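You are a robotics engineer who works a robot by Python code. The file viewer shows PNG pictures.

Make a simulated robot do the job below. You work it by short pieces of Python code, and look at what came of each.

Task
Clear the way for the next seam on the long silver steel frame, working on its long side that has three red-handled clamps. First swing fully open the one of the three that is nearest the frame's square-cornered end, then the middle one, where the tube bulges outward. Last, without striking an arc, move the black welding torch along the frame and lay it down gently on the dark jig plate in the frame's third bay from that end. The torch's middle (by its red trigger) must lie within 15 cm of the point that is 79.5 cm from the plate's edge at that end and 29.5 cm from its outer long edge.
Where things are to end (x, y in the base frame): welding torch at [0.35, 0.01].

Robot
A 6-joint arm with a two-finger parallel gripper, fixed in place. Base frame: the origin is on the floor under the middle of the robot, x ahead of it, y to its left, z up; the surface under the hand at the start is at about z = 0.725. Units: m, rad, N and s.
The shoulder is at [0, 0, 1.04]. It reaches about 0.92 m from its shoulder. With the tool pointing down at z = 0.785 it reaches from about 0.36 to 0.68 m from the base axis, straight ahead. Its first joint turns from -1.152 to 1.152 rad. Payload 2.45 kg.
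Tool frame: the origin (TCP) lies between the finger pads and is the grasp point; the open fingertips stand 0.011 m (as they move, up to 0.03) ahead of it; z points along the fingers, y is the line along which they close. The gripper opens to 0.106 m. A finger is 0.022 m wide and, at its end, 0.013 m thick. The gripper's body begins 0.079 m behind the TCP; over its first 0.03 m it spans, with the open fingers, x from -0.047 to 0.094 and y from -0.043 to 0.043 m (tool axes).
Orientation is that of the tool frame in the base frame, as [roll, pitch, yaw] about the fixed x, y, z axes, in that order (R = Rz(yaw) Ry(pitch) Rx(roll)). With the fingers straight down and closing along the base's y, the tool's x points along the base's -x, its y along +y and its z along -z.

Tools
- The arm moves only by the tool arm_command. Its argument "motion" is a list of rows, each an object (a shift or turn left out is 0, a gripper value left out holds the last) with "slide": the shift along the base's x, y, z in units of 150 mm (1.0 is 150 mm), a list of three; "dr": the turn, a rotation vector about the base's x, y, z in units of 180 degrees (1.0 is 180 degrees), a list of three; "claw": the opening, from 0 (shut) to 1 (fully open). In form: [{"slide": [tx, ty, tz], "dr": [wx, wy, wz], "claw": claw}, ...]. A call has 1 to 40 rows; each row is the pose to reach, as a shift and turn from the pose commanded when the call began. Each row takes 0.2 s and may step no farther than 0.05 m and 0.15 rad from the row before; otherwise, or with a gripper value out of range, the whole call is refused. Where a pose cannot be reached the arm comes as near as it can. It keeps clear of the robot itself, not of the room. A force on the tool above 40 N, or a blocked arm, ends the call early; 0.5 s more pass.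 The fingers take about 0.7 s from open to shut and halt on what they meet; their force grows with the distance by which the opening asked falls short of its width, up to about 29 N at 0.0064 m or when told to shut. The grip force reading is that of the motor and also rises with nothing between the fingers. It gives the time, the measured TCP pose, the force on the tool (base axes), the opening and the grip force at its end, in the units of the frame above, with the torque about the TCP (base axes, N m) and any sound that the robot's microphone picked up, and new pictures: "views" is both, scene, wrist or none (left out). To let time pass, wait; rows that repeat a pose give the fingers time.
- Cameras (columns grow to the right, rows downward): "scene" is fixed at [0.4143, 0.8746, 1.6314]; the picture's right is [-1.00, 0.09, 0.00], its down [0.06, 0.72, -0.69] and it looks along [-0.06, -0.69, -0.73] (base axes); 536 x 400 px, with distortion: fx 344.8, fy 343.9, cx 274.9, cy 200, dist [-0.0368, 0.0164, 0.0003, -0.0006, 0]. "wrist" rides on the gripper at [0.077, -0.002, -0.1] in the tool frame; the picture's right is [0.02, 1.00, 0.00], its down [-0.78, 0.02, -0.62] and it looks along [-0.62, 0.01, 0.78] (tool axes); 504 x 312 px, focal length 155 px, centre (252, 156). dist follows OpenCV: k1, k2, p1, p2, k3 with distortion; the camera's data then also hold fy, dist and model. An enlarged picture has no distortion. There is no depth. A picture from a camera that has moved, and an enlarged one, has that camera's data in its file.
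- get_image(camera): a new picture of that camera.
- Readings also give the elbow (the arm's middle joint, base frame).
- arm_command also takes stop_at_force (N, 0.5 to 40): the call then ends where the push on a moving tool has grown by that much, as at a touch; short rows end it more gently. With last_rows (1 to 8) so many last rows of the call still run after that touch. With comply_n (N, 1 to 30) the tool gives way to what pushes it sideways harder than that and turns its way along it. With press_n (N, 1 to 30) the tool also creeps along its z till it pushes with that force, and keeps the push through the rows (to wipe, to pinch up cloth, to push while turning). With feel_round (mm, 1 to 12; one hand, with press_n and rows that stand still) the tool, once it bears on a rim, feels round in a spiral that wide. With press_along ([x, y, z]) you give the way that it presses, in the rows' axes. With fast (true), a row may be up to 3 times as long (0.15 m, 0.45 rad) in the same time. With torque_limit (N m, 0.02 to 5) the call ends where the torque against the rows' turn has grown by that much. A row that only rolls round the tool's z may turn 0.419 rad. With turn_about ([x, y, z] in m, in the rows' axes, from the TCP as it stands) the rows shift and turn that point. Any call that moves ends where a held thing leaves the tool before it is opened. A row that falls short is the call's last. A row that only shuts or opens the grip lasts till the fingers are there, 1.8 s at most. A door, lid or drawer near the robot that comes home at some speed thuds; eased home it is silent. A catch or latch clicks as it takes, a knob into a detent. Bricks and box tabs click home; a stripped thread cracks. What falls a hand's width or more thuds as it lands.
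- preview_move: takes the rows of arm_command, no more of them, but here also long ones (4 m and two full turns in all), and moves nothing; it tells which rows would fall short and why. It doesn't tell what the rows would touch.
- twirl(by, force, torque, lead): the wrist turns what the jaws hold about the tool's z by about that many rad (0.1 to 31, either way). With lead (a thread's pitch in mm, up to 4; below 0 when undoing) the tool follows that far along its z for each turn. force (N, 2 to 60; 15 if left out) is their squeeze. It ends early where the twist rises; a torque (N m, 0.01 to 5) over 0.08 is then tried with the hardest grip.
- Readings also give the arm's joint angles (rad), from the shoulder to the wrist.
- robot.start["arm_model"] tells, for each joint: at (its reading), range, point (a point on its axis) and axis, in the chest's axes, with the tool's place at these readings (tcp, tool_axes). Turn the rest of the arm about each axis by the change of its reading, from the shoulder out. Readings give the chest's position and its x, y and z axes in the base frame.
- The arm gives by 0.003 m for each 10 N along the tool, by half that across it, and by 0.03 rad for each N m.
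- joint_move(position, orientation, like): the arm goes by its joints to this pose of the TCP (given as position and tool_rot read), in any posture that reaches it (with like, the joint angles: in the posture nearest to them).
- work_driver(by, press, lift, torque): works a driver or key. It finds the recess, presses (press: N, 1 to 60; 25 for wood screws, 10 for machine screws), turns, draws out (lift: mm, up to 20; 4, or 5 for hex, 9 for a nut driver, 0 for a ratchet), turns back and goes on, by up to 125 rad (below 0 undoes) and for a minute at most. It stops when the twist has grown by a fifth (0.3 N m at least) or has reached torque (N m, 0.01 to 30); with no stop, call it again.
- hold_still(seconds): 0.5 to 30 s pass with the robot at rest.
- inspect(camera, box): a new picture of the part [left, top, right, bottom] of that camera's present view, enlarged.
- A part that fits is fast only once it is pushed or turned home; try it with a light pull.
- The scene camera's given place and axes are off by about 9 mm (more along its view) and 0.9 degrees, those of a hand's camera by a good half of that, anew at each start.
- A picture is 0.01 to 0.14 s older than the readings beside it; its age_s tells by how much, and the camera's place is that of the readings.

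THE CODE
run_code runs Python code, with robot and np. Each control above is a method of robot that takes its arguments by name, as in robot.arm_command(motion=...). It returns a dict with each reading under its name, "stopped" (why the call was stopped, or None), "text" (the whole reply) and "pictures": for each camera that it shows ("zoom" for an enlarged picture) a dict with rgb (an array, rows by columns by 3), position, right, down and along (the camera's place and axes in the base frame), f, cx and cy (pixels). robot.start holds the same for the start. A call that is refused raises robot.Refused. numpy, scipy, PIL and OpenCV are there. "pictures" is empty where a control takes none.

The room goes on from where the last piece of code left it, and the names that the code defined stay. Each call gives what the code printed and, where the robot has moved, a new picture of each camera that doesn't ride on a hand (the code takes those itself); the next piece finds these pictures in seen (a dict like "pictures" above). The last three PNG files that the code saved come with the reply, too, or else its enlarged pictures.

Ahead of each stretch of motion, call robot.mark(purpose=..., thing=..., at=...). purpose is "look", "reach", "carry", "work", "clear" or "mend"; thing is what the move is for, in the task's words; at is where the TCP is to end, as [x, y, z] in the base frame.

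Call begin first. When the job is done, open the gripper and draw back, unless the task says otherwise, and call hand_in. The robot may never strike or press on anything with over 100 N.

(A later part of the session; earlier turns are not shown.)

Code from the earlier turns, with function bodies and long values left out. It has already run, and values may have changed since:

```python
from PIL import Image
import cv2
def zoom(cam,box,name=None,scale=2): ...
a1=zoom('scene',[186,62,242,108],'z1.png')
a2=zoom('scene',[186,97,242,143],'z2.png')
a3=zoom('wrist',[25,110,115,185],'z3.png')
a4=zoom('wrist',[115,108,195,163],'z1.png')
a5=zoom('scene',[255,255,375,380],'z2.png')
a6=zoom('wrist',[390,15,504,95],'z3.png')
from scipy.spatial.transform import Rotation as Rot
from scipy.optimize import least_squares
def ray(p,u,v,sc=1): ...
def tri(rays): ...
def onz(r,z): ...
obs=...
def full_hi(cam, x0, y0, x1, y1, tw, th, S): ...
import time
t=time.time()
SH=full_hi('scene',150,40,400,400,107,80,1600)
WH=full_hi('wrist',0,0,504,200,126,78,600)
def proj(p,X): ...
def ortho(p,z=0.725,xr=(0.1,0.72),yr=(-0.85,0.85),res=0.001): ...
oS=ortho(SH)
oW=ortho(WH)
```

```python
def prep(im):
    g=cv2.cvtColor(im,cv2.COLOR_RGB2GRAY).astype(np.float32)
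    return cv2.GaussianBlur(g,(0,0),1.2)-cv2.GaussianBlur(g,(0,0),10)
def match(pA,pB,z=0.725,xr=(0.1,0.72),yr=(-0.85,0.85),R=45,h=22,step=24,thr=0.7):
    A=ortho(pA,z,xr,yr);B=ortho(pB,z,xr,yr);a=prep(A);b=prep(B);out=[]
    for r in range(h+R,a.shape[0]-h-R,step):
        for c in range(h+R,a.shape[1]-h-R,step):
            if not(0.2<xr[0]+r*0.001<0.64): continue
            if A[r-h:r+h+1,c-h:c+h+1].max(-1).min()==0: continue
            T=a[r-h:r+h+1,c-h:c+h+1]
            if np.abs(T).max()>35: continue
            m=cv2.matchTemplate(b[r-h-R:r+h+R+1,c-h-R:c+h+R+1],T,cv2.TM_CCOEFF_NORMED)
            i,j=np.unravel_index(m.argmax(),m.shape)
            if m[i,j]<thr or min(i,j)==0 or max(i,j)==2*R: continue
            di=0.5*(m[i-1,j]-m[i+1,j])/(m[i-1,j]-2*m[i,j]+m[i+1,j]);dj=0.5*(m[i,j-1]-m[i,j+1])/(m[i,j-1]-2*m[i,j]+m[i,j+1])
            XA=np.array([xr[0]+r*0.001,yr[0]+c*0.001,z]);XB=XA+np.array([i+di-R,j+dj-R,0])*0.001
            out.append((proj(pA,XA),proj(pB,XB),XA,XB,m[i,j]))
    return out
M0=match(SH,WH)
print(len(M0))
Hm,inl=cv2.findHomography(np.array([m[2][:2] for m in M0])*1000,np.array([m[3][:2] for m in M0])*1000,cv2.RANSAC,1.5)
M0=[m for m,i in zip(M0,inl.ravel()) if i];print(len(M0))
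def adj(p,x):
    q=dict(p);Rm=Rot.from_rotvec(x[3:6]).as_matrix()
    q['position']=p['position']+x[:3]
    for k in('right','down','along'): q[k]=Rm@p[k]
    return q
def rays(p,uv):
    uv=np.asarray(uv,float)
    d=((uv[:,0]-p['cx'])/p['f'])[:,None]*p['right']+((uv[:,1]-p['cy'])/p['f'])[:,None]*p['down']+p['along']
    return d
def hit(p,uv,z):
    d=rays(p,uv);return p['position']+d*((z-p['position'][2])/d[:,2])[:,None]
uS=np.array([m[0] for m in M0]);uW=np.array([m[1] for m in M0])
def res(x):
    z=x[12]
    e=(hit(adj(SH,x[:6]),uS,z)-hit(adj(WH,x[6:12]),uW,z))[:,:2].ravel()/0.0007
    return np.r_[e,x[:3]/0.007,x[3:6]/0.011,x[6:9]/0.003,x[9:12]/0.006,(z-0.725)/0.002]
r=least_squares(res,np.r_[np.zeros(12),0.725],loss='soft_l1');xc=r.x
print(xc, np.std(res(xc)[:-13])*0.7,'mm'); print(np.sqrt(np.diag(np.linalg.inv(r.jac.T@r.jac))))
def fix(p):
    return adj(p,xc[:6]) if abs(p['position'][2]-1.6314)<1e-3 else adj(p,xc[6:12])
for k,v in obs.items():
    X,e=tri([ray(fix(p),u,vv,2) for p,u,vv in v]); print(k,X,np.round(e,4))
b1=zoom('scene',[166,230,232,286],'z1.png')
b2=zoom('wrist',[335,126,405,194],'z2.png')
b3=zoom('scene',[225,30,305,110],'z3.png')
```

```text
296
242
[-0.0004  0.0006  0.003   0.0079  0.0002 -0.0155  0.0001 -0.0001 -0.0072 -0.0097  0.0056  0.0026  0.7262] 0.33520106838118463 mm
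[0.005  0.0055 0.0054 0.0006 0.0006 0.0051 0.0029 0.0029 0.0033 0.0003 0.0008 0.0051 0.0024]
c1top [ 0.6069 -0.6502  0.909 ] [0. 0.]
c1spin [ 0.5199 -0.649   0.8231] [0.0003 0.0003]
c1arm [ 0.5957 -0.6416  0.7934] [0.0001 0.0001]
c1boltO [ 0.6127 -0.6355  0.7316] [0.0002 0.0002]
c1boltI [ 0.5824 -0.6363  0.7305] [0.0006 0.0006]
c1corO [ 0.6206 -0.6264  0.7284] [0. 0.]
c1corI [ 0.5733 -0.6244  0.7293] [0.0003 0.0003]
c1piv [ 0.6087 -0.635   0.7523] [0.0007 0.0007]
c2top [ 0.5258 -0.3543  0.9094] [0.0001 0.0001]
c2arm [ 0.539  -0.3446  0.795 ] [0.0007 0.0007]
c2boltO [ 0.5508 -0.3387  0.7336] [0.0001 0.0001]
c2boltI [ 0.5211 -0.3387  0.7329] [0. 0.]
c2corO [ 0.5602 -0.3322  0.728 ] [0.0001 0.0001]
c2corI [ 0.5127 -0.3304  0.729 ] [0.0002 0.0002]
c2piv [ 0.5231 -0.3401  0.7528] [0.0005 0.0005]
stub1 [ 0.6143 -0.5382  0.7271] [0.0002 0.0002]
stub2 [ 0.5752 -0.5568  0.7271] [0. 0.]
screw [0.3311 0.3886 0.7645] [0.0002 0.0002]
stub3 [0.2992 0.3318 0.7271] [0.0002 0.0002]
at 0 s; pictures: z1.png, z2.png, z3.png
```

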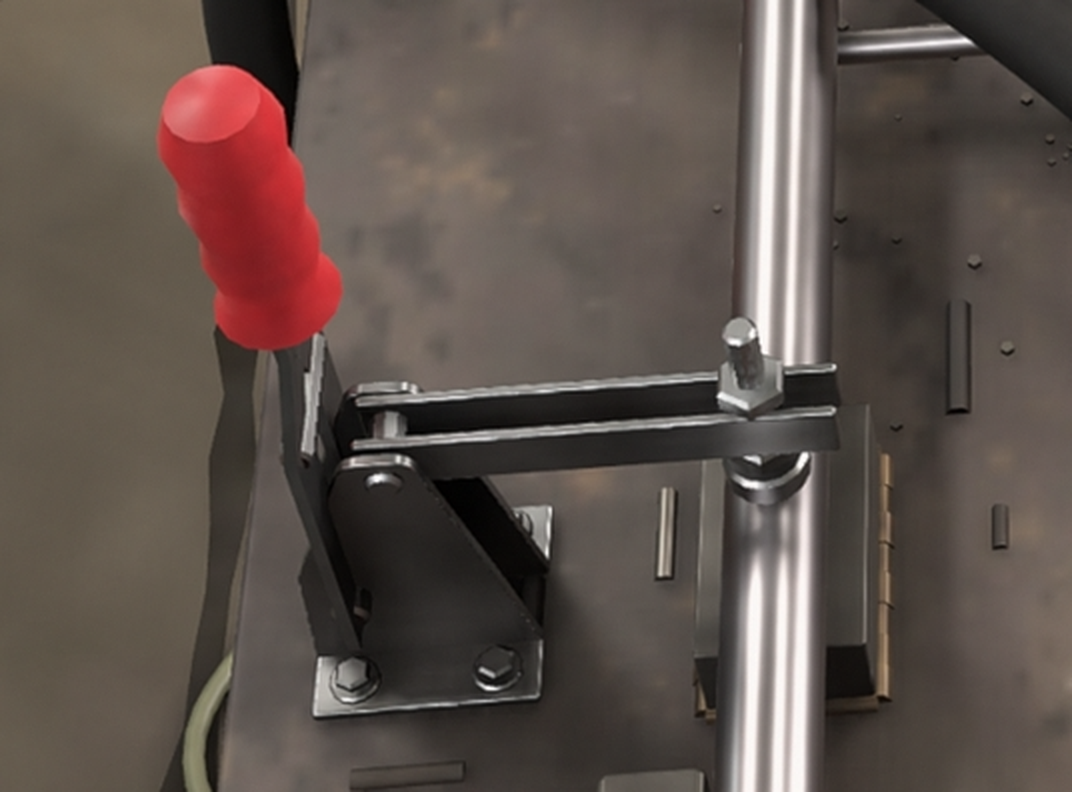

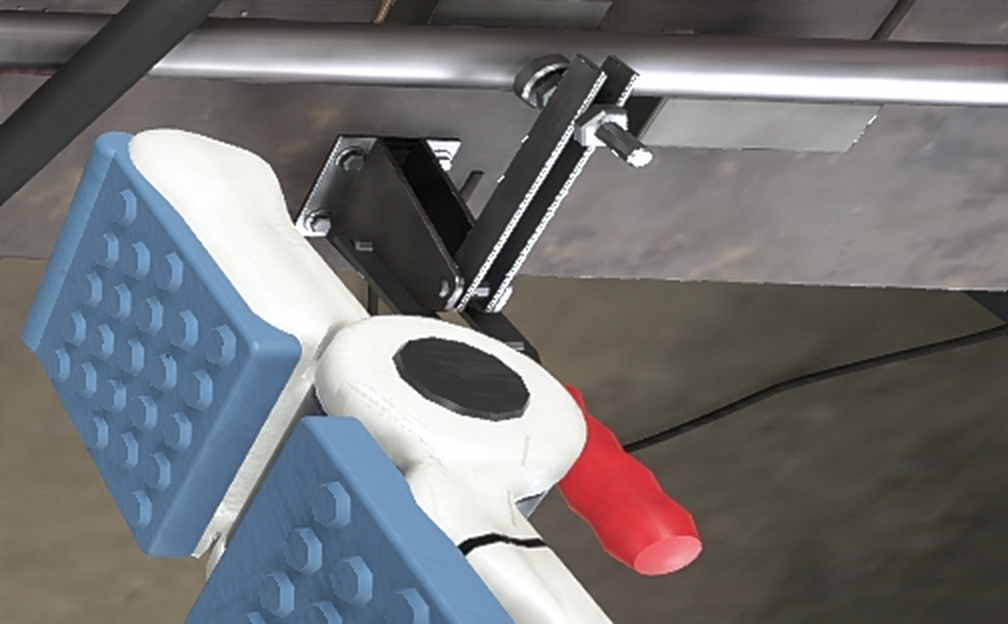

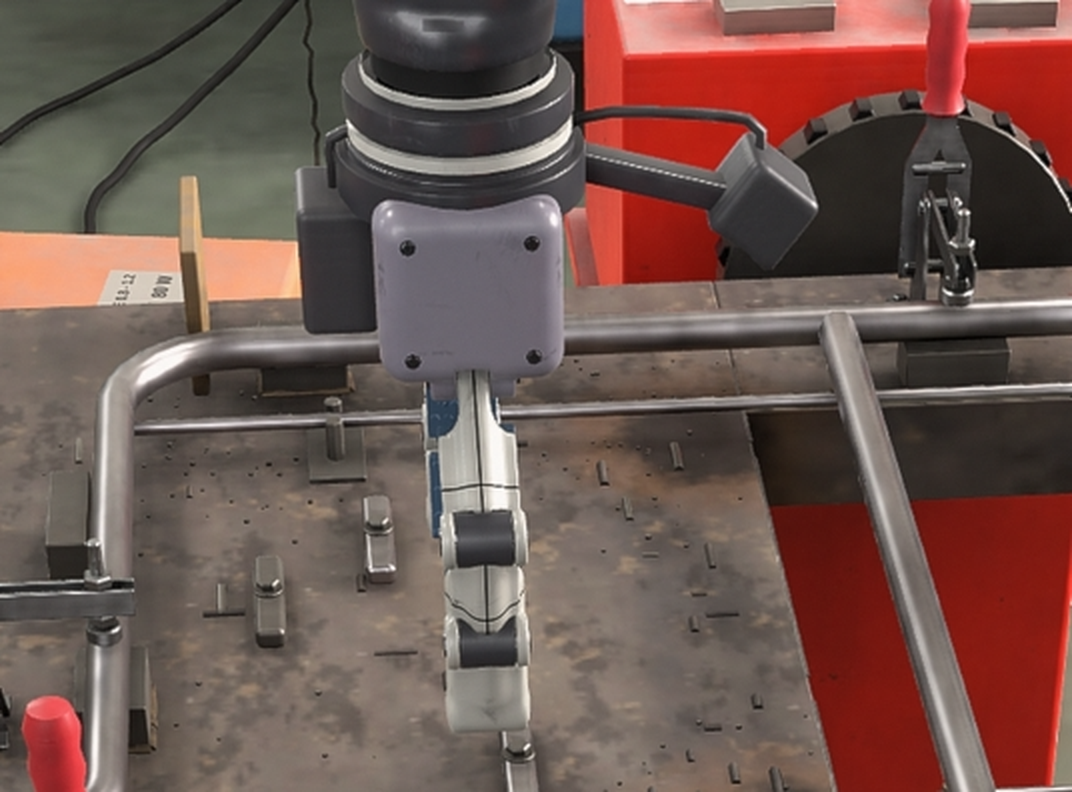

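```python
obs.update({'Atop':[(b1,211,104),(b2,667,555)],'Aspin':[(b1,739,329),(b2,641,157)],'AcorI-':[(b1,552,506),(b2,338,136)]})
for k in ('Atop','Aspin','AcorI-'):
    X,e=tri([ray(fix(p),u,vv,2) for p,u,vv in obs[k]]); print(k,X,np.round(e,4))
for uv in [(314,715),(541,696),(552,506)]: print(onz(ray(fix(b1),*uv,2),0.7285))
print('plate corner +y',onz(ray(fix(WH),1860,615),0.726),' plate corner -y',onz(ray(fix(SH),258,106),0.726))
T0=np.array(robot.start['position'])
im=np.array(Image.fromarray(b3['rgb']).resize((1072,792),Image.LANCZOS))
for d in [(0,0.053,-0.011),(0,0.066,-0.011),(0.011,0.066,-0.011),(-0.011,0.066,-0.011),(0,0.043,0.079),(0,0.043,0.11),(0,0,0.162),(-0.077,0,0.1),(0,-0.053,-0.011)]:
    uv=proj(fix(b3),T0+d)*2+0.5;print(d,uv);cv2.circle(im,tuple(int(a) for a in uv),3,(0,255,0),-1)
Image.fromarray(im).save('z3.png')
# wrist: finger pads' corners
WHf=fix(WH)
for uv,yy in [((712,526),-0.053),((736,615),-0.053),((1260,544),0.053),((1229,628),0.053)]:
    for P in (WH,WHf):
        o,d=ray(P,*uv);X=o+d*(T0[1]+yy-o[1])/d[1];print(uv,X-T0,end=' | ')
    print()
```

```text
Atop [0.6167 0.3079 0.909 ] [0.0002 0.0002]
Aspin [0.5295 0.3088 0.8234] [0. 0.]
AcorI- [0.5831 0.2843 0.7278] [0.0003 0.0003]
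[0.6302 0.3314 0.7285]
[0.5828 0.3317 0.7285]
[0.5827 0.2849 0.7285]
plate corner +y [0.6521 0.8165 0.726 ]  plate corner -y [ 0.6323 -1.1196  0.726 ]
(0, 0.053, -0.011) [476.9489 715.6174]
(0, 0.066, -0.011) [479.995 738.918]
(0.011, 0.066, -0.011) [443.0547 740.9134]
(-0.011, 0.066, -0.011) [516.8782 736.9256]
(0, 0.043, 0.079) [463.9439 412.7377]
(0, 0.043, 0.11) [459.9059 305.0767]
(0, 0, 0.162) [442.4695  47.4464]
(-0.077, 0, 0.1) [718.0657 260.0278]
(0, -0.053, -0.011) [453.9769 539.8991]
(712, 526) [-0.0111 -0.053  -0.006 ] | (712, 526) [-0.0126 -0.053  -0.0112] | 
(736, 615) [ 0.0117 -0.053  -0.0052] | (736, 615) [ 0.0099 -0.053  -0.0106] | 
(1260, 544) [-0.0166  0.053   0.0059] | (1260, 544) [-0.0162  0.053  -0.0038] | 
(1229, 628) [0.0037 0.053  0.006 ] | (1229, 628) [ 0.0044  0.053  -0.0036] |
at 0 s; pictures: z3.png
```

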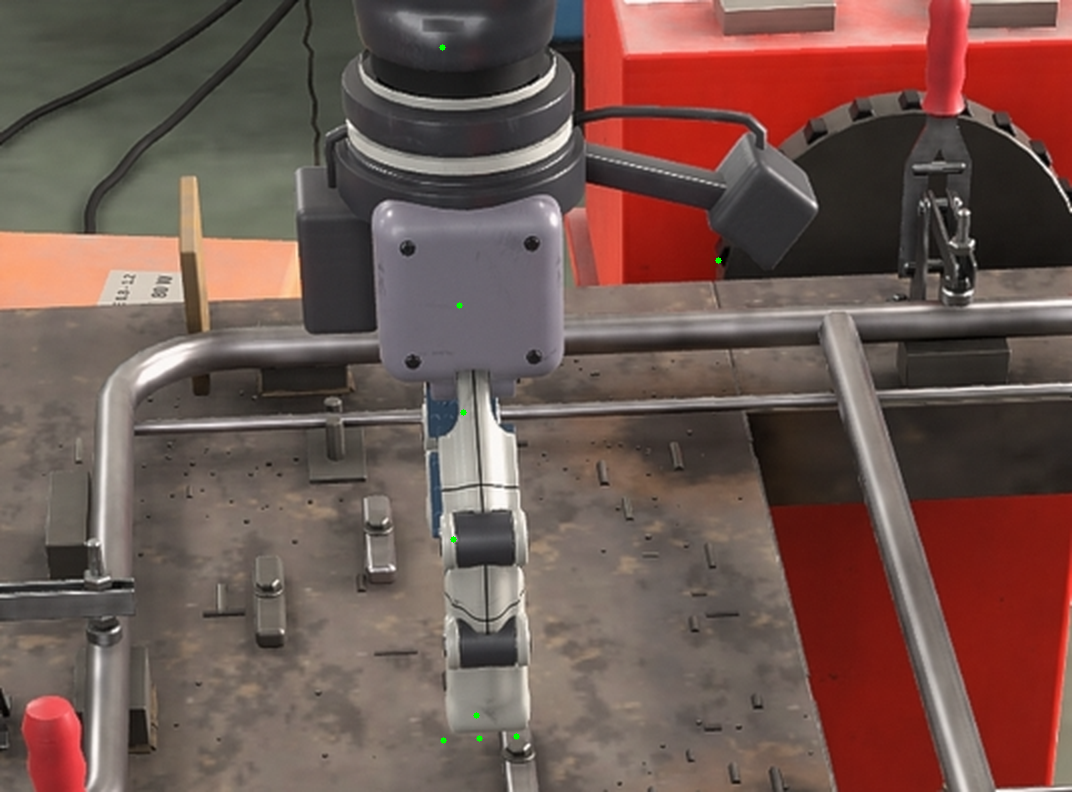

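```python
def res2(x):
    z=x[12];Ws=adj(WH,x[6:12]);e=[]
    for uv,P in [((712,526),(-0.0107,-0.053)),((736,615),(0.0107,-0.053)),((1260,544),(-0.0107,0.053)),((1229,628),(0.0107,0.053))]:
        e+=list((proj(Ws,T0+[P[0],P[1],x[13]])-uv)/4)
    e.append((x[13]+0.010)/0.0015)
    e+=list((proj(adj(b3,x[:6]),T0+[0,0.064,-0.011])*2+0.5-[489,731])/[2,8])
    e.append((proj(adj(b3,x[:6]),T0+[0,0.043,0.11])[0]*2+0.5-471)/2)
    e.append((onz(ray(Ws,1860,615),z)[0]-onz(ray(adj(SH,x[:6]),258,106),z)[0])/0.008)
    return np.r_[res(x[:13]),e]
r=least_squares(res2,np.r_[xc[:13],-0.01],loss='soft_l1');xc=r.x;print(xc,res2(xc)[-13:])
PT={}
for k,v in obs.items():
    PT[k],e=tri([ray(fix(p),u,vv,2) for p,u,vv in v]); print(k,PT[k],np.round(e,4))
print('plate corner +y',onz(ray(fix(WH),1860,615),xc[12]),' plate corner -y',onz(ray(fix(SH),258,106),xc[12]))
# handle profile of the middle clamp in its plane
def ony(r,y):
    o,d=r;return o+d*(y-o[1])/d[1]
for l,rr in [((505,115),(609,112)),((515,180),(618,178)),((528,250),(624,245)),((538,285),(622,280)),((533,315),(637,312))]:
    A=ony(ray(fix(a2),*l,2),PT['c2top'][1]);B=ony(ray(fix(a2),*rr,2),PT['c2top'][1]);print((A+B)/2,np.linalg.norm(A-B))
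```

```text
[-0.0037 -0.0034 -0.0003  0.0079  0.0003 -0.0087  0.0036 -0.0025 -0.0094 -0.0098  0.0057  0.0094  0.7252 -0.0096] [ 0.1383  0.3782  0.0832 -0.3336 -0.1636  0.1317 -0.3964  0.0372  0.2854  0.2099  0.2102  0.0041  0.8058]
c1top [ 0.6136 -0.6488  0.9076] [0. 0.]
c1spin [ 0.5267 -0.6482  0.8219] [0.0003 0.0003]
c1arm [ 0.6023 -0.6404  0.7923] [0.0001 0.0001]
c1boltO [ 0.6192 -0.6342  0.7306] [0.0002 0.0002]
c1boltI [ 0.589  -0.6352  0.7295] [0.0006 0.0006]
c1corO [ 0.627  -0.625   0.7275] [0. 0.]
c1corI [ 0.5799 -0.6234  0.7283] [0.0003 0.0003]
c1piv [ 0.6152 -0.6337  0.7513] [0.0007 0.0007]
c2top [ 0.5306 -0.3543  0.908 ] [0.0001 0.0001]
c2arm [ 0.5437 -0.3445  0.7939] [0.0007 0.0007]
c2boltO [ 0.5555 -0.3386  0.7327] [0.0001 0.0001]
c2boltI [ 0.5258 -0.3388  0.7319] [0. 0.]
c2corO [ 0.5647 -0.3321  0.727 ] [0.0001 0.0001]
c2corI [ 0.5173 -0.3305  0.7281] [0.0002 0.0002]
c2piv [ 0.5279 -0.3401  0.7518] [0.0005 0.0005]
stub1 [ 0.6202 -0.5372  0.7262] [0.0002 0.0002]
stub2 [ 0.5813 -0.556   0.7261] [0. 0.]
screw [0.3314 0.3853 0.7634] [0.0002 0.0002]
stub3 [0.2999 0.3285 0.7261] [0.0002 0.0002]
Atop [0.6167 0.3067 0.9076] [0.0002 0.0002]
Aspin [0.5298 0.307  0.8221] [0. 0.]
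AcorI- [0.5834 0.283  0.7268] [0.0003 0.0003]
plate corner +y [0.6485 0.8139 0.7252]  plate corner -y [ 0.6421 -1.1165  0.7252]
[ 0.5307 -0.3543  0.8992] 0.023928594061362038
[ 0.5307 -0.3543  0.8819] 0.02389512105801927
[ 0.5307 -0.3543  0.8635] 0.022579017687663815
[ 0.5309 -0.3543  0.8539] 0.019877138287596244
[ 0.5308 -0.3543  0.8454] 0.024621622925797955
at 0 s; pictures: none, as the robot has not moved
```

```python
R0=np.diag([-1.,1,-1]);D=np.radians
def Rn(al,th): return Rot.from_euler('z',D(al)).as_matrix()@Rot.from_euler('y',-D(th)).as_matrix()@R0
def rot_of(r): return Rot.from_euler('xyz',r['tool_rot']).as_matrix()
cmd={'p':np.array(robot.start['position']),'R':rot_of(robot.start)}
def rows_of(poses,base=None):
    base=base or cmd;out=[]
    for q in poses:
        row={'slide':[float(a) for a in (q[0]-base['p'])/0.15],'dr':[float(a) for a in Rot.from_matrix(q[1]@base['R'].T).as_rotvec()/np.pi]}
        if len(q)>2 and q[2] is not None: row['claw']=float(q[2])
        out.append(row)
    return out
def go(poses,**kw):
    r=robot.arm_command(motion=rows_of(poses),**kw)
    if r['stopped']: cmd.update(p=np.array(r['position']),R=rot_of(r))
    else: cmd.update(p=np.array(poses[-1][0]),R=poses[-1][1])
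    print(r['text']);print('aim',poses[-1][0],'err',np.array(r['position'])-poses[-1][0],Rot.from_matrix(rot_of(r)@poses[-1][1].T).as_rotvec())
    return r
def boxpts(x,y,z,n=7): return np.array(np.meshgrid(np.linspace(*x,n),np.linspace(*y,n),np.linspace(*z,n))).reshape(3,-1).T
LT=0.028
def parts(): return {'tip':boxpts((-.011,.011),(-.012,.012),(LT-0.035,LT),9),'link':boxpts((-.013,.013),(-.04,.04),(-.079,-.02)),'body':boxpts((-.028,.028),(-.043,.043),(-.15,-.079)),'box':boxpts((-.05,-.028),(-.022,.022),(-.15,-.09)),'cam':boxpts((.072,.11),(-.025,.025),(-.14,-.093)),'fl':boxpts((-.036,.036),(-.036,.036),(-.26,-.14))}
CA={'piv':np.array([0.617,0.3067,0.752]),'s':1};CB={'piv':np.array([0.5305,-0.3543,0.752]),'s':-1}
def ht(C,phi):
    f=D(phi);s=C['s'];return np.array([s*np.sin(f),0,np.cos(f)]),np.array([s*np.cos(f),0,-np.sin(f)])
def hdist(C,phi,P):
    h,t=ht(C,phi);Q=P-C['piv'];a=np.clip(Q@h,0.09,0.15);return np.linalg.norm(Q-a[:,None]*h,axis=1).min()-0.012
def push_pose(C,phi,R,r=0.125,gap=0,dy=0):
    h,t=ht(C,phi);tp=parts()['tip']@R.T;lo,hi=0,0.08
    for _ in range(20):
        m=(lo+hi)/2;p=C['piv']+h*r-t*m-R[:,2]*LT+[0,dy,0]
        if hdist(C,phi,tp+p)>gap: hi=m
        else: lo=m
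    return p
def sweep(C):
    pts=[]
    for psi in np.arange(0,111,5):
        u=np.array([-C['s']*np.cos(D(psi)),0,np.sin(D(psi))]);v=np.array([C['s']*np.sin(D(psi)),0,np.cos(D(psi))]);o=C['piv']+[-C['s']*0.012,0,0.042]
        pts.append([o+u*a for a in np.linspace(0,0.097,11)]+[o+u*0.076+v*b for b in(-.02,-.01,.01,.02,.028)])
    return np.array(pts)
from scipy.spatial.distance import cdist
def RA(phi): return Rn(np.interp(phi,[0,60,95],[22,42,48]),np.interp(phi,[0,60,95],[22,37,43]))
def poseA(phi,gap=0): 
    R=RA(phi);return push_pose(CA,phi,R,gap=gap,dy=np.interp(phi,[0,45,60,90],[-0.006,-0.007,-0.002,0.002])),R
for phi in range(0,96,10):
    p,R=poseA(phi);sw=sweep(CA)[:int(min(110,1.8*phi)/5)+1].reshape(-1,3)
    print(phi,p,'wrist',round(np.linalg.norm(p-0.226*R[:,2]-[0,0,1.04]),3),{k:round(cdist(v@R.T+p,sw).min()-0.01,3) for k,v in parts().items()})
print(robot.preview_move(motion=rows_of([poseA(0,0.02)]+[poseA(f) for f in range(0,96,10)]))['text'])
```

```text
0 [0.5858 0.2968 0.903 ] wrist 0.577 {'tip': np.float64(0.063), 'link': np.float64(0.089), 'body': np.float64(0.134), 'box': np.float64(0.17), 'cam': np.float64(0.14), 'fl': np.float64(0.191)}
10 [0.6081 0.2955 0.9041] wrist 0.587 {'tip': np.float64(0.064), 'link': np.float64(0.075), 'body': np.float64(0.114), 'box': np.float64(0.154), 'cam': np.float64(0.118), 'fl': np.float64(0.169)}
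20 [0.6308 0.2942 0.9009] wrist 0.597 {'tip': np.float64(0.057), 'link': np.float64(0.054), 'body': np.float64(0.088), 'box': np.float64(0.131), 'cam': np.float64(0.095), 'fl': np.float64(0.144)}
30 [0.653  0.2927 0.8931] wrist 0.608 {'tip': np.float64(0.054), 'link': np.float64(0.04), 'body': np.float64(0.069), 'box': np.float64(0.114), 'cam': np.float64(0.075), 'fl': np.float64(0.124)}
40 [0.6738 0.2912 0.8811] wrist 0.618 {'tip': np.float64(0.043), 'link': np.float64(0.022), 'body': np.float64(0.047), 'box': np.float64(0.094), 'cam': np.float64(0.059), 'fl': np.float64(0.096)}
50 [0.6918 0.2915 0.8657] wrist 0.629 {'tip': np.float64(0.034), 'link': np.float64(0.007), 'body': np.float64(0.025), 'box': np.float64(0.074), 'cam': np.float64(0.057), 'fl': np.float64(0.08)}
60 [0.7065 0.2934 0.8476] wrist 0.638 {'tip': np.float64(0.032), 'link': np.float64(-0.002), 'body': np.float64(0.016), 'box': np.float64(0.054), 'cam': np.float64(0.061), 'fl': np.float64(0.068)}
70 [0.7167 0.2939 0.8305] wrist 0.646 {'tip': np.float64(0.041), 'link': np.float64(0.001), 'body': np.float64(0.012), 'box': np.float64(0.045), 'cam': np.float64(0.064), 'fl': np.float64(0.058)}
80 [0.7244 0.2944 0.812 ] wrist 0.652 {'tip': np.float64(0.058), 'link': np.float64(0.006), 'body': np.float64(0.013), 'box': np.float64(0.042), 'cam': np.float64(0.067), 'fl': np.float64(0.05)}
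90 [0.7292 0.2949 0.7921] wrist 0.657 {'tip': np.float64(0.073), 'link': np.float64(0.011), 'body': np.float64(0.009), 'box': np.float64(0.034), 'cam': np.float64(0.072), 'fl': np.float64(0.042)}
every row is in reach
at 0 s; pictures: scene
```

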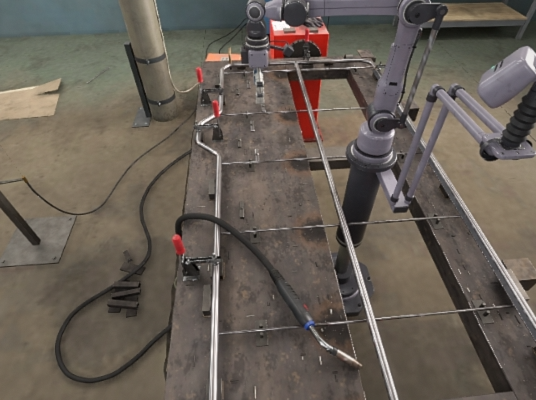

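```python
for phi in (50,60,75,90):
    out=[]
    for al in (0,15,30,45,60):
        for th in (15,20,25,30,35,40,45):
            R=Rn(al,th);p=push_pose(CA,phi,R,r=0.134,dy=-0.002);sw=sweep(CA)[:int(min(110,1.8*phi)/5)+1].reshape(-1,3)
            wd=np.linalg.norm(p-0.226*R[:,2]-[0,0,1.04])
            if wd<0.685: out.append((round(float(min(cdist(v@R.T+p,sw).min()-0.01 for v in parts().values())),3),al,th,round(float(wd),3)))
    print(phi,sorted(out)[::-1])
```

```text
50 [(0.028, 30, 25, 0.667), (0.025, 15, 25, 0.668), (0.024, 30, 30, 0.647), (0.021, 60, 30, 0.674), (0.021, 45, 25, 0.674), (0.02, 60, 35, 0.661), (0.02, 0, 25, 0.677), (0.019, 60, 40, 0.648), (0.019, 30, 35, 0.629), (0.018, 60, 45, 0.637), (0.018, 45, 30, 0.656), (0.016, 15, 30, 0.648), (0.014, 45, 35, 0.639), (0.014, 30, 40, 0.612), (0.012, 45, 40, 0.624), (0.01, 45, 45, 0.61), (0.009, 15, 35, 0.63), (0.009, 0, 30, 0.659), (0.008, 30, 45, 0.596), (0.004, 15, 45, 0.597), (0.004, 15, 40, 0.613), (-0.002, 0, 35, 0.643), (-0.008, 0, 45, 0.613), (-0.008, 0, 40, 0.628)]
60 [(0.021, 30, 25, 0.682), (0.015, 60, 45, 0.654), (0.015, 60, 40, 0.665), (0.015, 60, 35, 0.677), (0.013, 30, 30, 0.662), (0.012, 45, 30, 0.672), (0.009, 45, 35, 0.655), (0.007, 15, 25, 0.682), (0.006, 45, 40, 0.64), (0.005, 30, 35, 0.644), (0.004, 45, 45, 0.626), (0.002, 30, 40, 0.626), (0.002, 15, 30, 0.663), (0.001, 30, 45, 0.61), (0.001, 15, 35, 0.644), (-0.002, 15, 40, 0.626), (-0.006, 15, 45, 0.61), (-0.008, 0, 45, 0.626), (-0.008, 0, 40, 0.64), (-0.008, 0, 35, 0.656), (-0.008, 0, 30, 0.673)]
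75 [(0.025, 60, 45, 0.672), (0.025, 60, 40, 0.682), (0.012, 45, 40, 0.656), (0.012, 45, 35, 0.671), (0.011, 45, 45, 0.643), (0.003, 30, 30, 0.677), (0.001, 30, 35, 0.659), (-0.0, 15, 30, 0.677), (-0.001, 30, 40, 0.642), (-0.002, 15, 35, 0.659), (-0.006, 30, 45, 0.627), (-0.006, 15, 40, 0.642), (-0.007, 15, 45, 0.627), (-0.008, 0, 45, 0.642), (-0.008, 0, 40, 0.656), (-0.008, 0, 35, 0.671)]
90 [(0.032, 60, 45, 0.684), (0.015, 45, 45, 0.655), (0.015, 45, 40, 0.667), (0.015, 45, 35, 0.681), (-0.003, 30, 45, 0.639), (-0.003, 30, 40, 0.653), (-0.003, 30, 35, 0.669), (-0.007, 15, 35, 0.669), (-0.008, 15, 45, 0.639), (-0.008, 0, 45, 0.654), (-0.008, 0, 40, 0.666), (-0.008, 0, 35, 0.68), (-0.009, 15, 40, 0.653)]
at 0 s; pictures: none, as the robot has not moved
```

```python
from scipy.spatial.transform import Slerp
def ease(n): 
    u=np.arange(1,n+1)/n;return u*u*(3-2*u)
def bez(P,u):
    P=[np.array(p,float) for p in P]
    while len(P)>1: P=[a*(1-u)+b*u for a,b in zip(P[:-1],P[1:])]
    return P[0]
def path(ctrl,R1,n,claw=None,start=None,rspan=(0,1)):
    st=start or (cmd['p'],cmd['R']);P=[st[0]]+list(ctrl)
    us=np.linspace(0,1,400);pts=np.array([bez(P,u) for u in us]);L=np.r_[0,np.cumsum(np.linalg.norm(np.diff(pts,axis=0),axis=1))]
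    sl=Slerp([0,1],Rot.from_matrix([st[1],R1]));out=[]
    for s_ in ease(n):
        u=np.interp(s_*L[-1],L,us)
        out.append((bez(P,u),sl(float(np.clip((s_-rspan[0])/(rspan[1]-rspan[0]),0,1))).as_matrix(),None if claw is None else claw(s_)))
    return out
def RA(phi): return Rn(np.interp(phi,[0,60,95],[25,56,58]),np.interp(phi,[0,60,95],[25,40,47]))
def poseA(phi,gap=0): 
    R=RA(phi);return push_pose(CA,phi,R,r=0.132,gap=gap,dy=np.interp(phi,[0,45,60,90],[-0.006,-0.007,-0.002,0.002])),R
p,R=poseA(0,0.015);print(p)
robot.mark(purpose='reach',thing='red-handled clamp nearest the square-cornered end',at=p.tolist())
r=go(path([p+[-0.07,-0.03,0.06],p],R,17,claw=lambda s:max(0,1-s*2.5)),views='wrist')
c1=zoom('scene',[150,170,280,290],'z1.png')
c2=zoom('wrist',[160,60,350,240],'z2.png')
c3=zoom('scene',[165,215,225,260],'z3.png')
```

```text
[0.5683 0.2957 0.9094]
time: 3.9
position: [0.5684, 0.2962, 0.909]
tool_rot: [3.139, 0.438, -2.707]
contact_force: [-0.2, -0.1, -1.1]
ft_torque: [0.0, 0.02, 0.04]
width: 0.0
grip_force: 23.7
joint angles: [-0.487, 0.721, 0.0, 2.161, -0.021, 1.133, 0.056]
elbow: [0.1838, 0.0997, 1.2767]
joints allow a turn about the tool's z of: [2.967, -2.967]
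chest position: [-0.0002, 0.0004, 1.0403]
chest axes: [[1.0, 0.0, 0.0], [0.0, 1.0, 0.0], [0.0, 0.0, 1.0]]
aim [0.5683 0.2957 0.9094] err [ 0.0001  0.0005 -0.0004] [ 0.0028 -0.0005 -0.0006]
at 4 s; pictures: scene, z1.png, z2.png, z3.png
```

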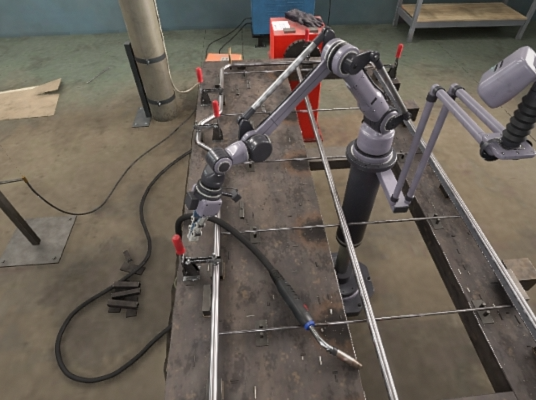

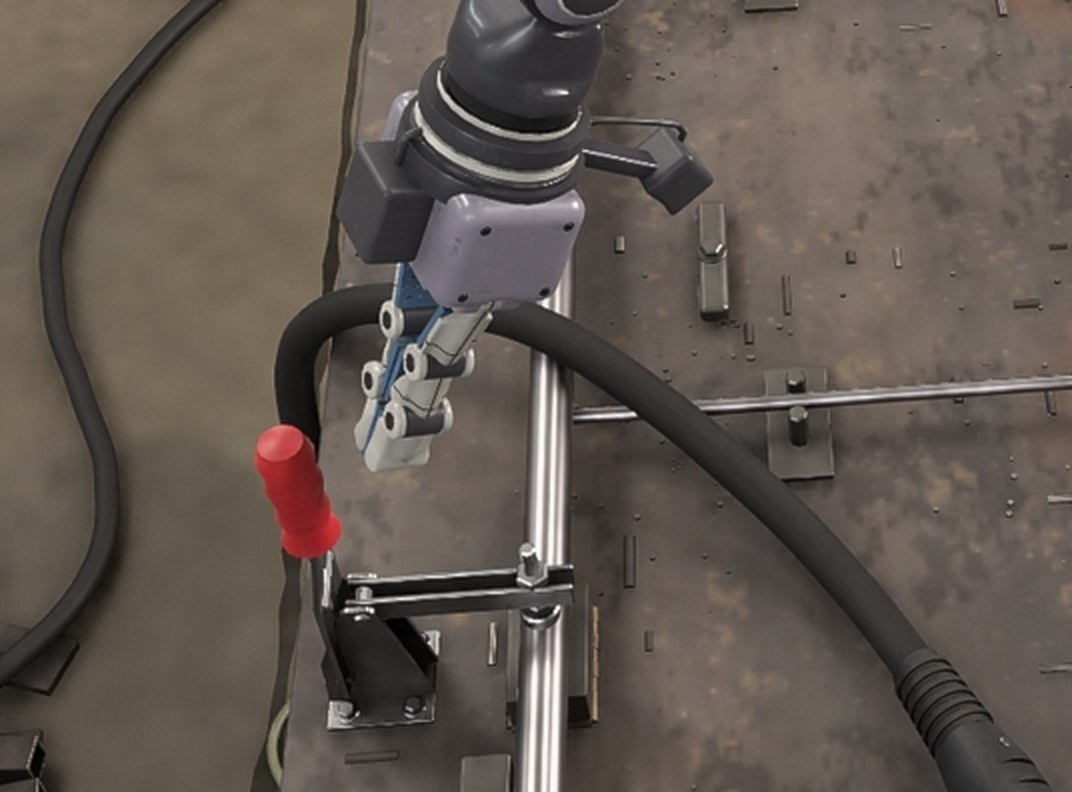

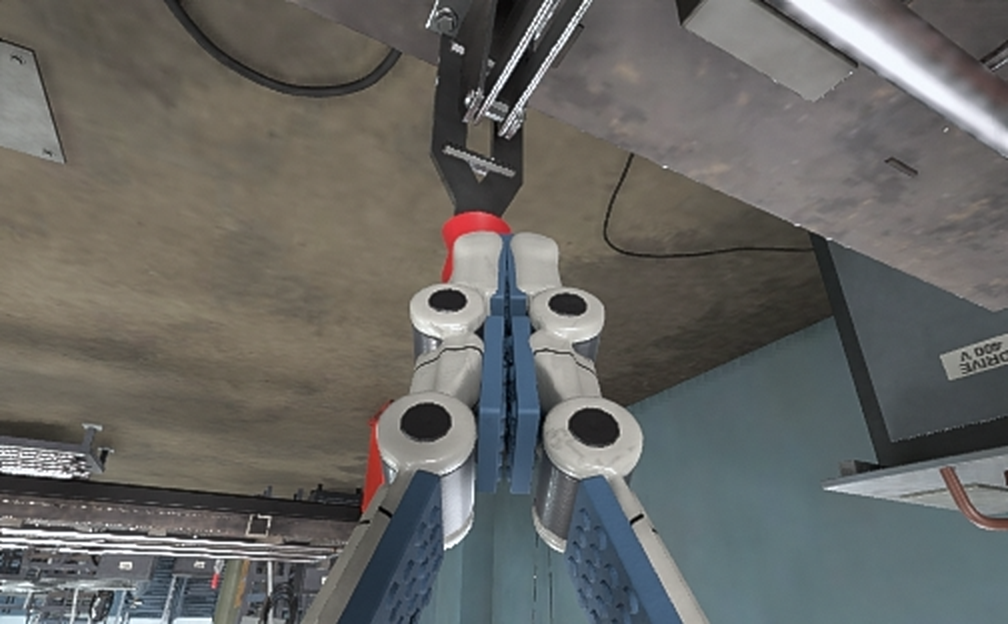

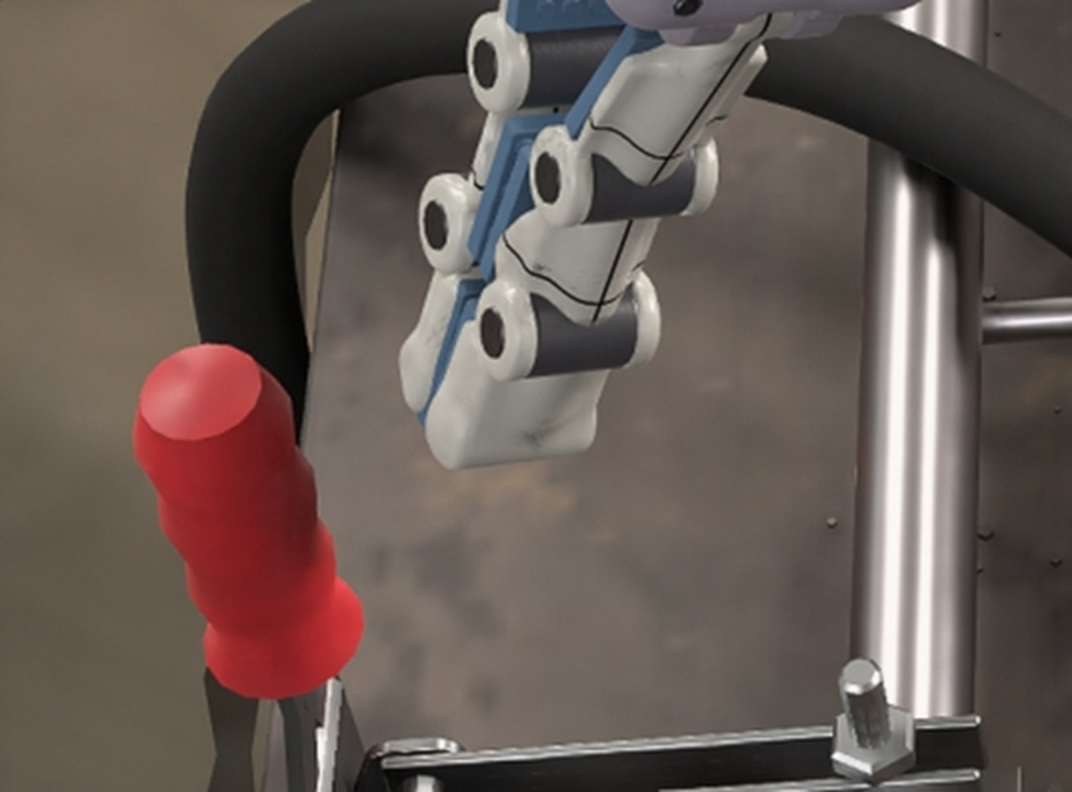

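```python
Rs=rot_of(robot.start)
def fixw(p,r):
    Rt=rot_of(r)@Rs.T;return adj(p,np.r_[Rt@xc[6:9],Rt@xc[9:12]])
def overlay(p,groups,name,sc=2):
    im=np.array(Image.fromarray(p['rgb']).resize((p['rgb'].shape[1]*sc,p['rgb'].shape[0]*sc),Image.LANCZOS))
    for pts,col in groups:
        for uv in proj(p,np.array(pts)): cv2.circle(im,tuple(int(round((a+0.5)*sc-0.5)) for a in uv),2,col,-1)
    Image.fromarray(im).save(name)
P=np.array(r['position']);Rt=rot_of(r)
tipf=boxpts((-.011,.011),(-.012,.012),(LT,LT),3)@Rt.T+P
hand=[CA['piv']+[0,0,a] for a in (0,0.04,0.09,0.132,0.156)]+[PT['Aspin']]
overlay(fix(c3),[(tipf,(0,255,0)),(hand,(255,255,0))],'z1.png')
overlay(fixw(c2,r),[(tipf,(0,255,0)),(hand,(255,255,0))],'z2.png')
for k,(u1,u2) in {'tip':((None),(507,233)),'k1':(None,(567,303)),'k2':(None,(592,426)),'k1out':(None,(605,312)),'k2out':(None,(643,440)),'tipout':(None,(558,245))}.items():
    o,d=ray(fixw(c2,r),*u2,2);o=Rt.T@(o-P);d=Rt.T@d;print(k,o+d*((0.010 if 'tip' in k else 0.012)-o[0])/d[0])
```

```text
tip [ 0.01   -0.0001  0.0305]
k1 [ 0.012   0.0114 -0.0024]
k2 [ 0.012  0.012 -0.035]
k1out [ 0.012   0.0186 -0.0051]
k2out [ 0.012   0.0193 -0.0375]
tipout [0.01   0.0122 0.0251]
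at 4 s; pictures: z1.png, z2.png
```

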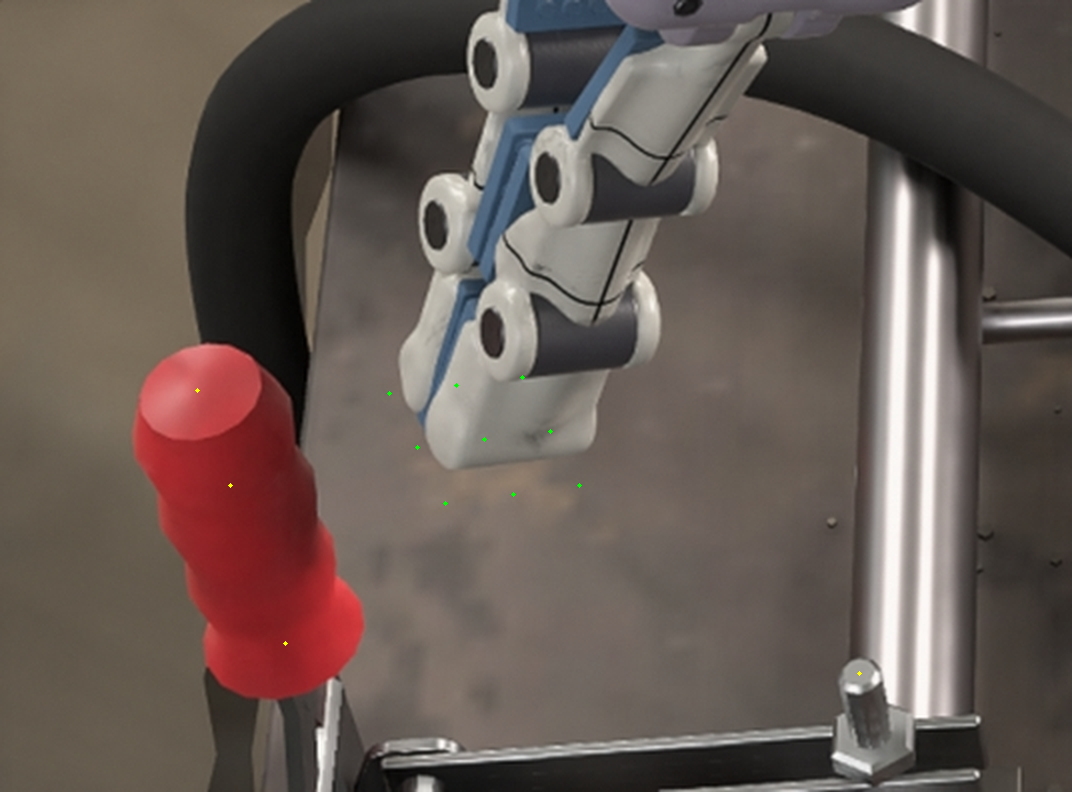

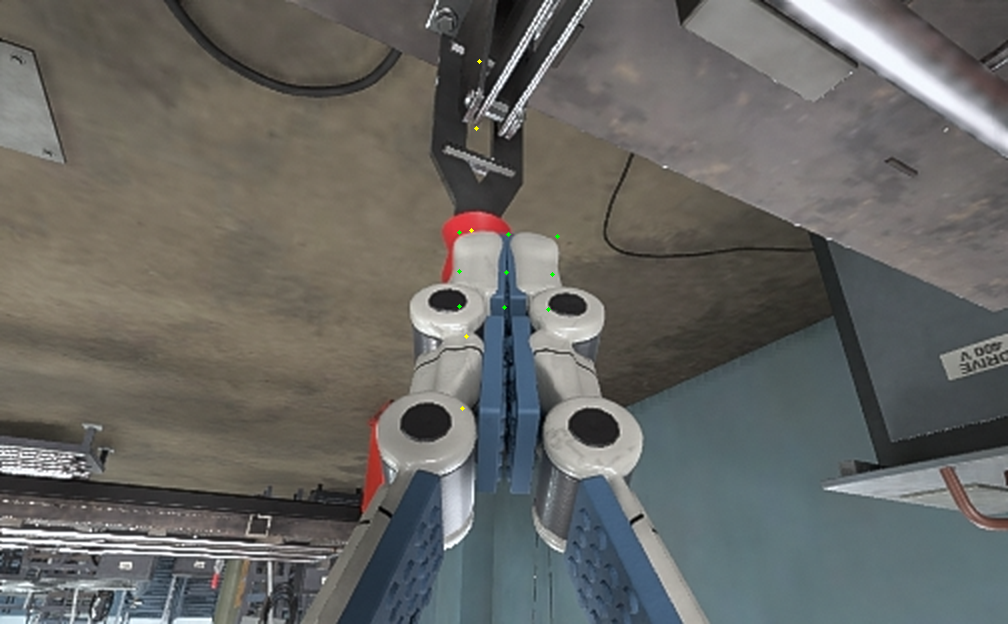

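```python
def parts(): return {'tip':boxpts((-.011,.011),(-.012,.012),(LT-0.035,LT),9),'link':np.vstack([boxpts((-.013,.013),(-.02,.02),(-.045,.005)),boxpts((-.013,.013),(-.03,.03),(-.079,-.06))]),'body':boxpts((-.028,.028),(-.043,.043),(-.15,-.079)),'box':boxpts((-.05,-.028),(-.022,.022),(-.15,-.09)),'cam':boxpts((.072,.11),(-.025,.025),(-.14,-.093)),'fl':boxpts((-.036,.036),(-.036,.036),(-.26,-.14))}
def RA(phi): return Rn(np.interp(phi,[0,60,95],[25,48,56]),np.interp(phi,[0,60,95],[25,36,46]))
for phi in range(30,96,10):
    p,R=poseA(phi);sw=sweep(CA)[:int(min(110,1.8*phi)/5)+1].reshape(-1,3)
    print(phi,p,'wrist',round(np.linalg.norm(p-0.226*R[:,2]-[0,0,1.04]),3),{k:round(float(cdist(v@R.T+p,sw).min()-0.01),3) for k,v in parts().items()})
robot.mark(purpose='work',thing='red-handled clamp nearest the square-cornered end',at=poseA(45)[0].tolist())
r=go([poseA(0,0.010),poseA(0,0.005)]+[poseA(f) for f in np.arange(0,45.1,2.25)],stop_at_force=35,views='wrist')
c1=zoom('scene',[125,195,245,290],'z1.png')
Image.fromarray(r['pictures']['wrist']['rgb']).resize((1008,624),Image.LANCZOS).save('z2.png')
```

```text
30 [0.6565 0.2916 0.8991] wrist 0.609 {'tip': 0.059, 'link': 0.052, 'body': 0.075, 'box': 0.12, 'cam': 0.085, 'fl': 0.132}
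40 [0.6787 0.2901 0.8866] wrist 0.625 {'tip': 0.049, 'link': 0.041, 'body': 0.056, 'box': 0.101, 'cam': 0.071, 'fl': 0.106}
50 [0.6977 0.2904 0.8709] wrist 0.64 {'tip': 0.04, 'link': 0.03, 'body': 0.036, 'box': 0.083, 'cam': 0.068, 'fl': 0.091}
60 [0.7136 0.2925 0.8522] wrist 0.654 {'tip': 0.038, 'link': 0.026, 'body': 0.027, 'box': 0.065, 'cam': 0.072, 'fl': 0.08}
70 [0.7248 0.2925 0.8326] wrist 0.661 {'tip': 0.048, 'link': 0.028, 'body': 0.024, 'box': 0.055, 'cam': 0.076, 'fl': 0.071}
80 [0.7327 0.2926 0.8129] wrist 0.667 {'tip': 0.064, 'link': 0.029, 'body': 0.025, 'box': 0.053, 'cam': 0.083, 'fl': 0.063}
90 [0.7377 0.2926 0.7916] wrist 0.672 {'tip': 0.079, 'link': 0.034, 'body': 0.022, 'box': 0.046, 'cam': 0.092, 'fl': 0.058}
time: 9.4
position: [0.689, 0.2905, 0.879]
tool_rot: [-3.138, 0.581, -2.399]
contact_force: [0.2, -0.8, -1.1]
ft_torque: [0.0, -0.01, -0.03]
width: 0.0
grip_force: 23.4
joint angles: [-0.333, 1.061, 0.0, 2.016, 0.251, 1.04, -0.476]
elbow: [0.2593, 0.0865, 1.1897]
joints allow a turn about the tool's z of: [3.491, -2.443]
chest position: [-0.0002, 0.0004, 1.0403]
chest axes: [[1.0, 0.0, 0.0], [0.0, 1.0, 0.0], [0.0, 0.0, 1.0]]
aim [0.6889 0.2894 0.8788] err [0.0001 0.0011 0.0002] [-0.0018 -0.0025  0.0032]
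at 9 s; pictures: scene, z1.png, z2.png
```

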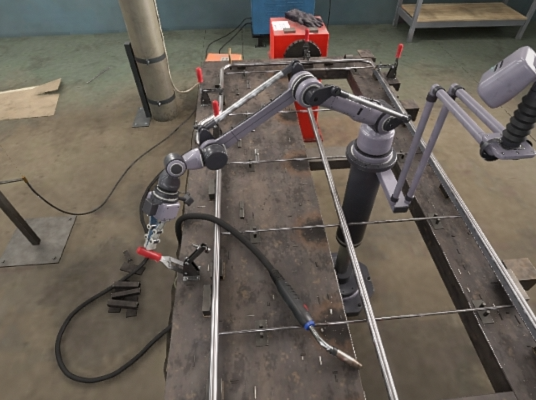

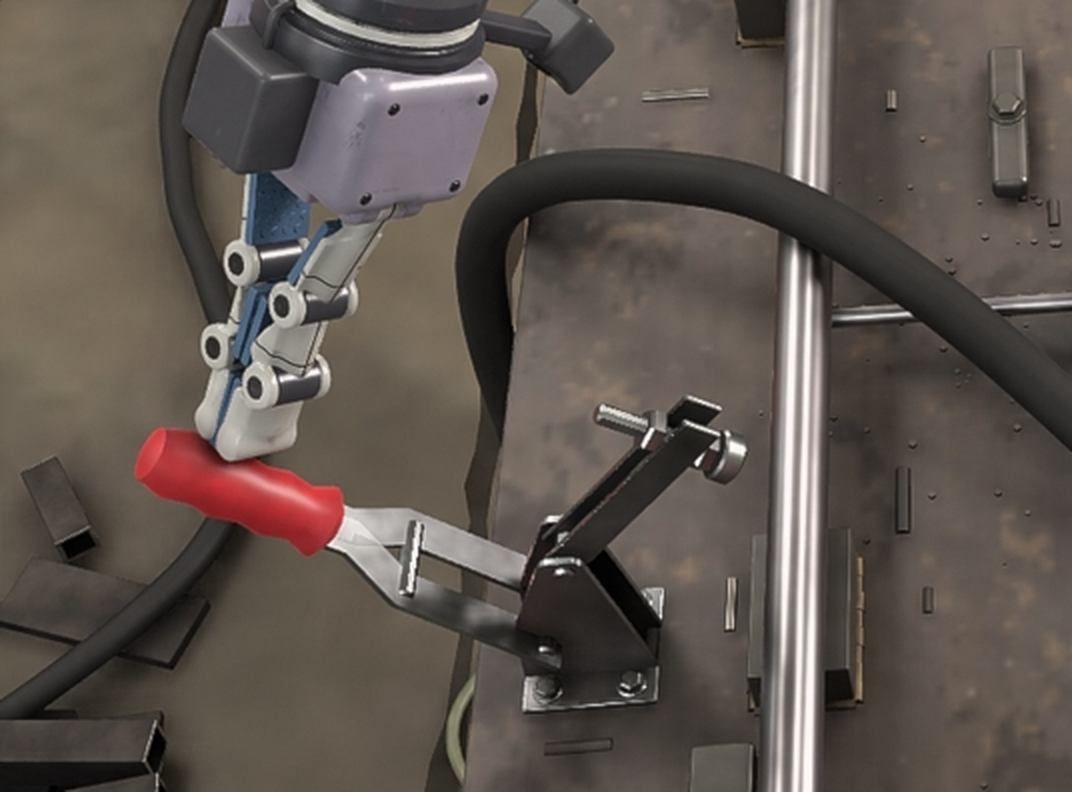

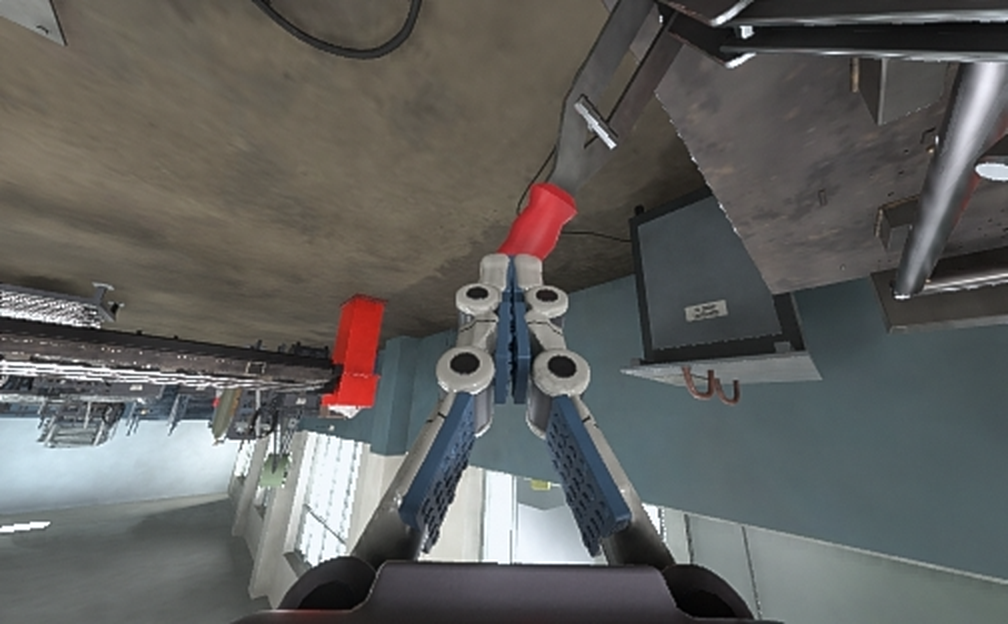

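```python
X=ony(ray(fix(c1),150,455,2),0.3067)-CA['piv'];print('handle',X,np.degrees(np.arctan2(X[0],X[2])),np.linalg.norm(X))
robot.mark(purpose='work',thing='red-handled clamp nearest the square-cornered end',at=poseA(80)[0].tolist())
phis=np.arange(47,96,2.0);ps=[poseA(f) for f in phis]
r=go(ps,stop_at_force=6,views='wrist')
print('phi',phis[np.argmin([np.linalg.norm(q[0]-r['position']) for q in ps])])
c1=zoom('scene',[120,205,240,300],'z1.png')
Image.fromarray(r['pictures']['wrist']['rgb']).resize((1008,624),Image.LANCZOS).save('z2.png')
```

```text
handle [0.1084 0.     0.1129] 43.852603163529565 0.15650929702973124
time: 11.7
position: [0.7128, 0.2934, 0.855]
tool_rot: [3.133, 0.631, -2.308]
contact_force: [-0.4, -0.7, -0.3]
ft_torque: [-0.01, -0.02, 0.01]
width: 0.0
grip_force: 23.7
joint angles: [-0.298, 1.199, 0.0, 1.986, 0.365, 1.045, -0.641]
elbow: [0.2762, 0.0837, 1.1545]
joints allow a turn about the tool's z of: [3.665, -2.269]
chest position: [-0.0002, 0.0004, 1.0403]
chest axes: [[1.0, 0.0, 0.0], [0.0, 1.0, 0.0], [0.0, 0.0, 1.0]]
stopped in row 9: the force on the tool changed by as much as was asked; the commanded pose now lies on the row's line, as far along as the tool got
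aim [0.7391 0.292  0.7808] err [-0.0263  0.0014  0.0742] [-0.1313  0.1113 -0.1378]
phi 59.0
at 12 s; pictures: scene, z1.png, z2.png
```

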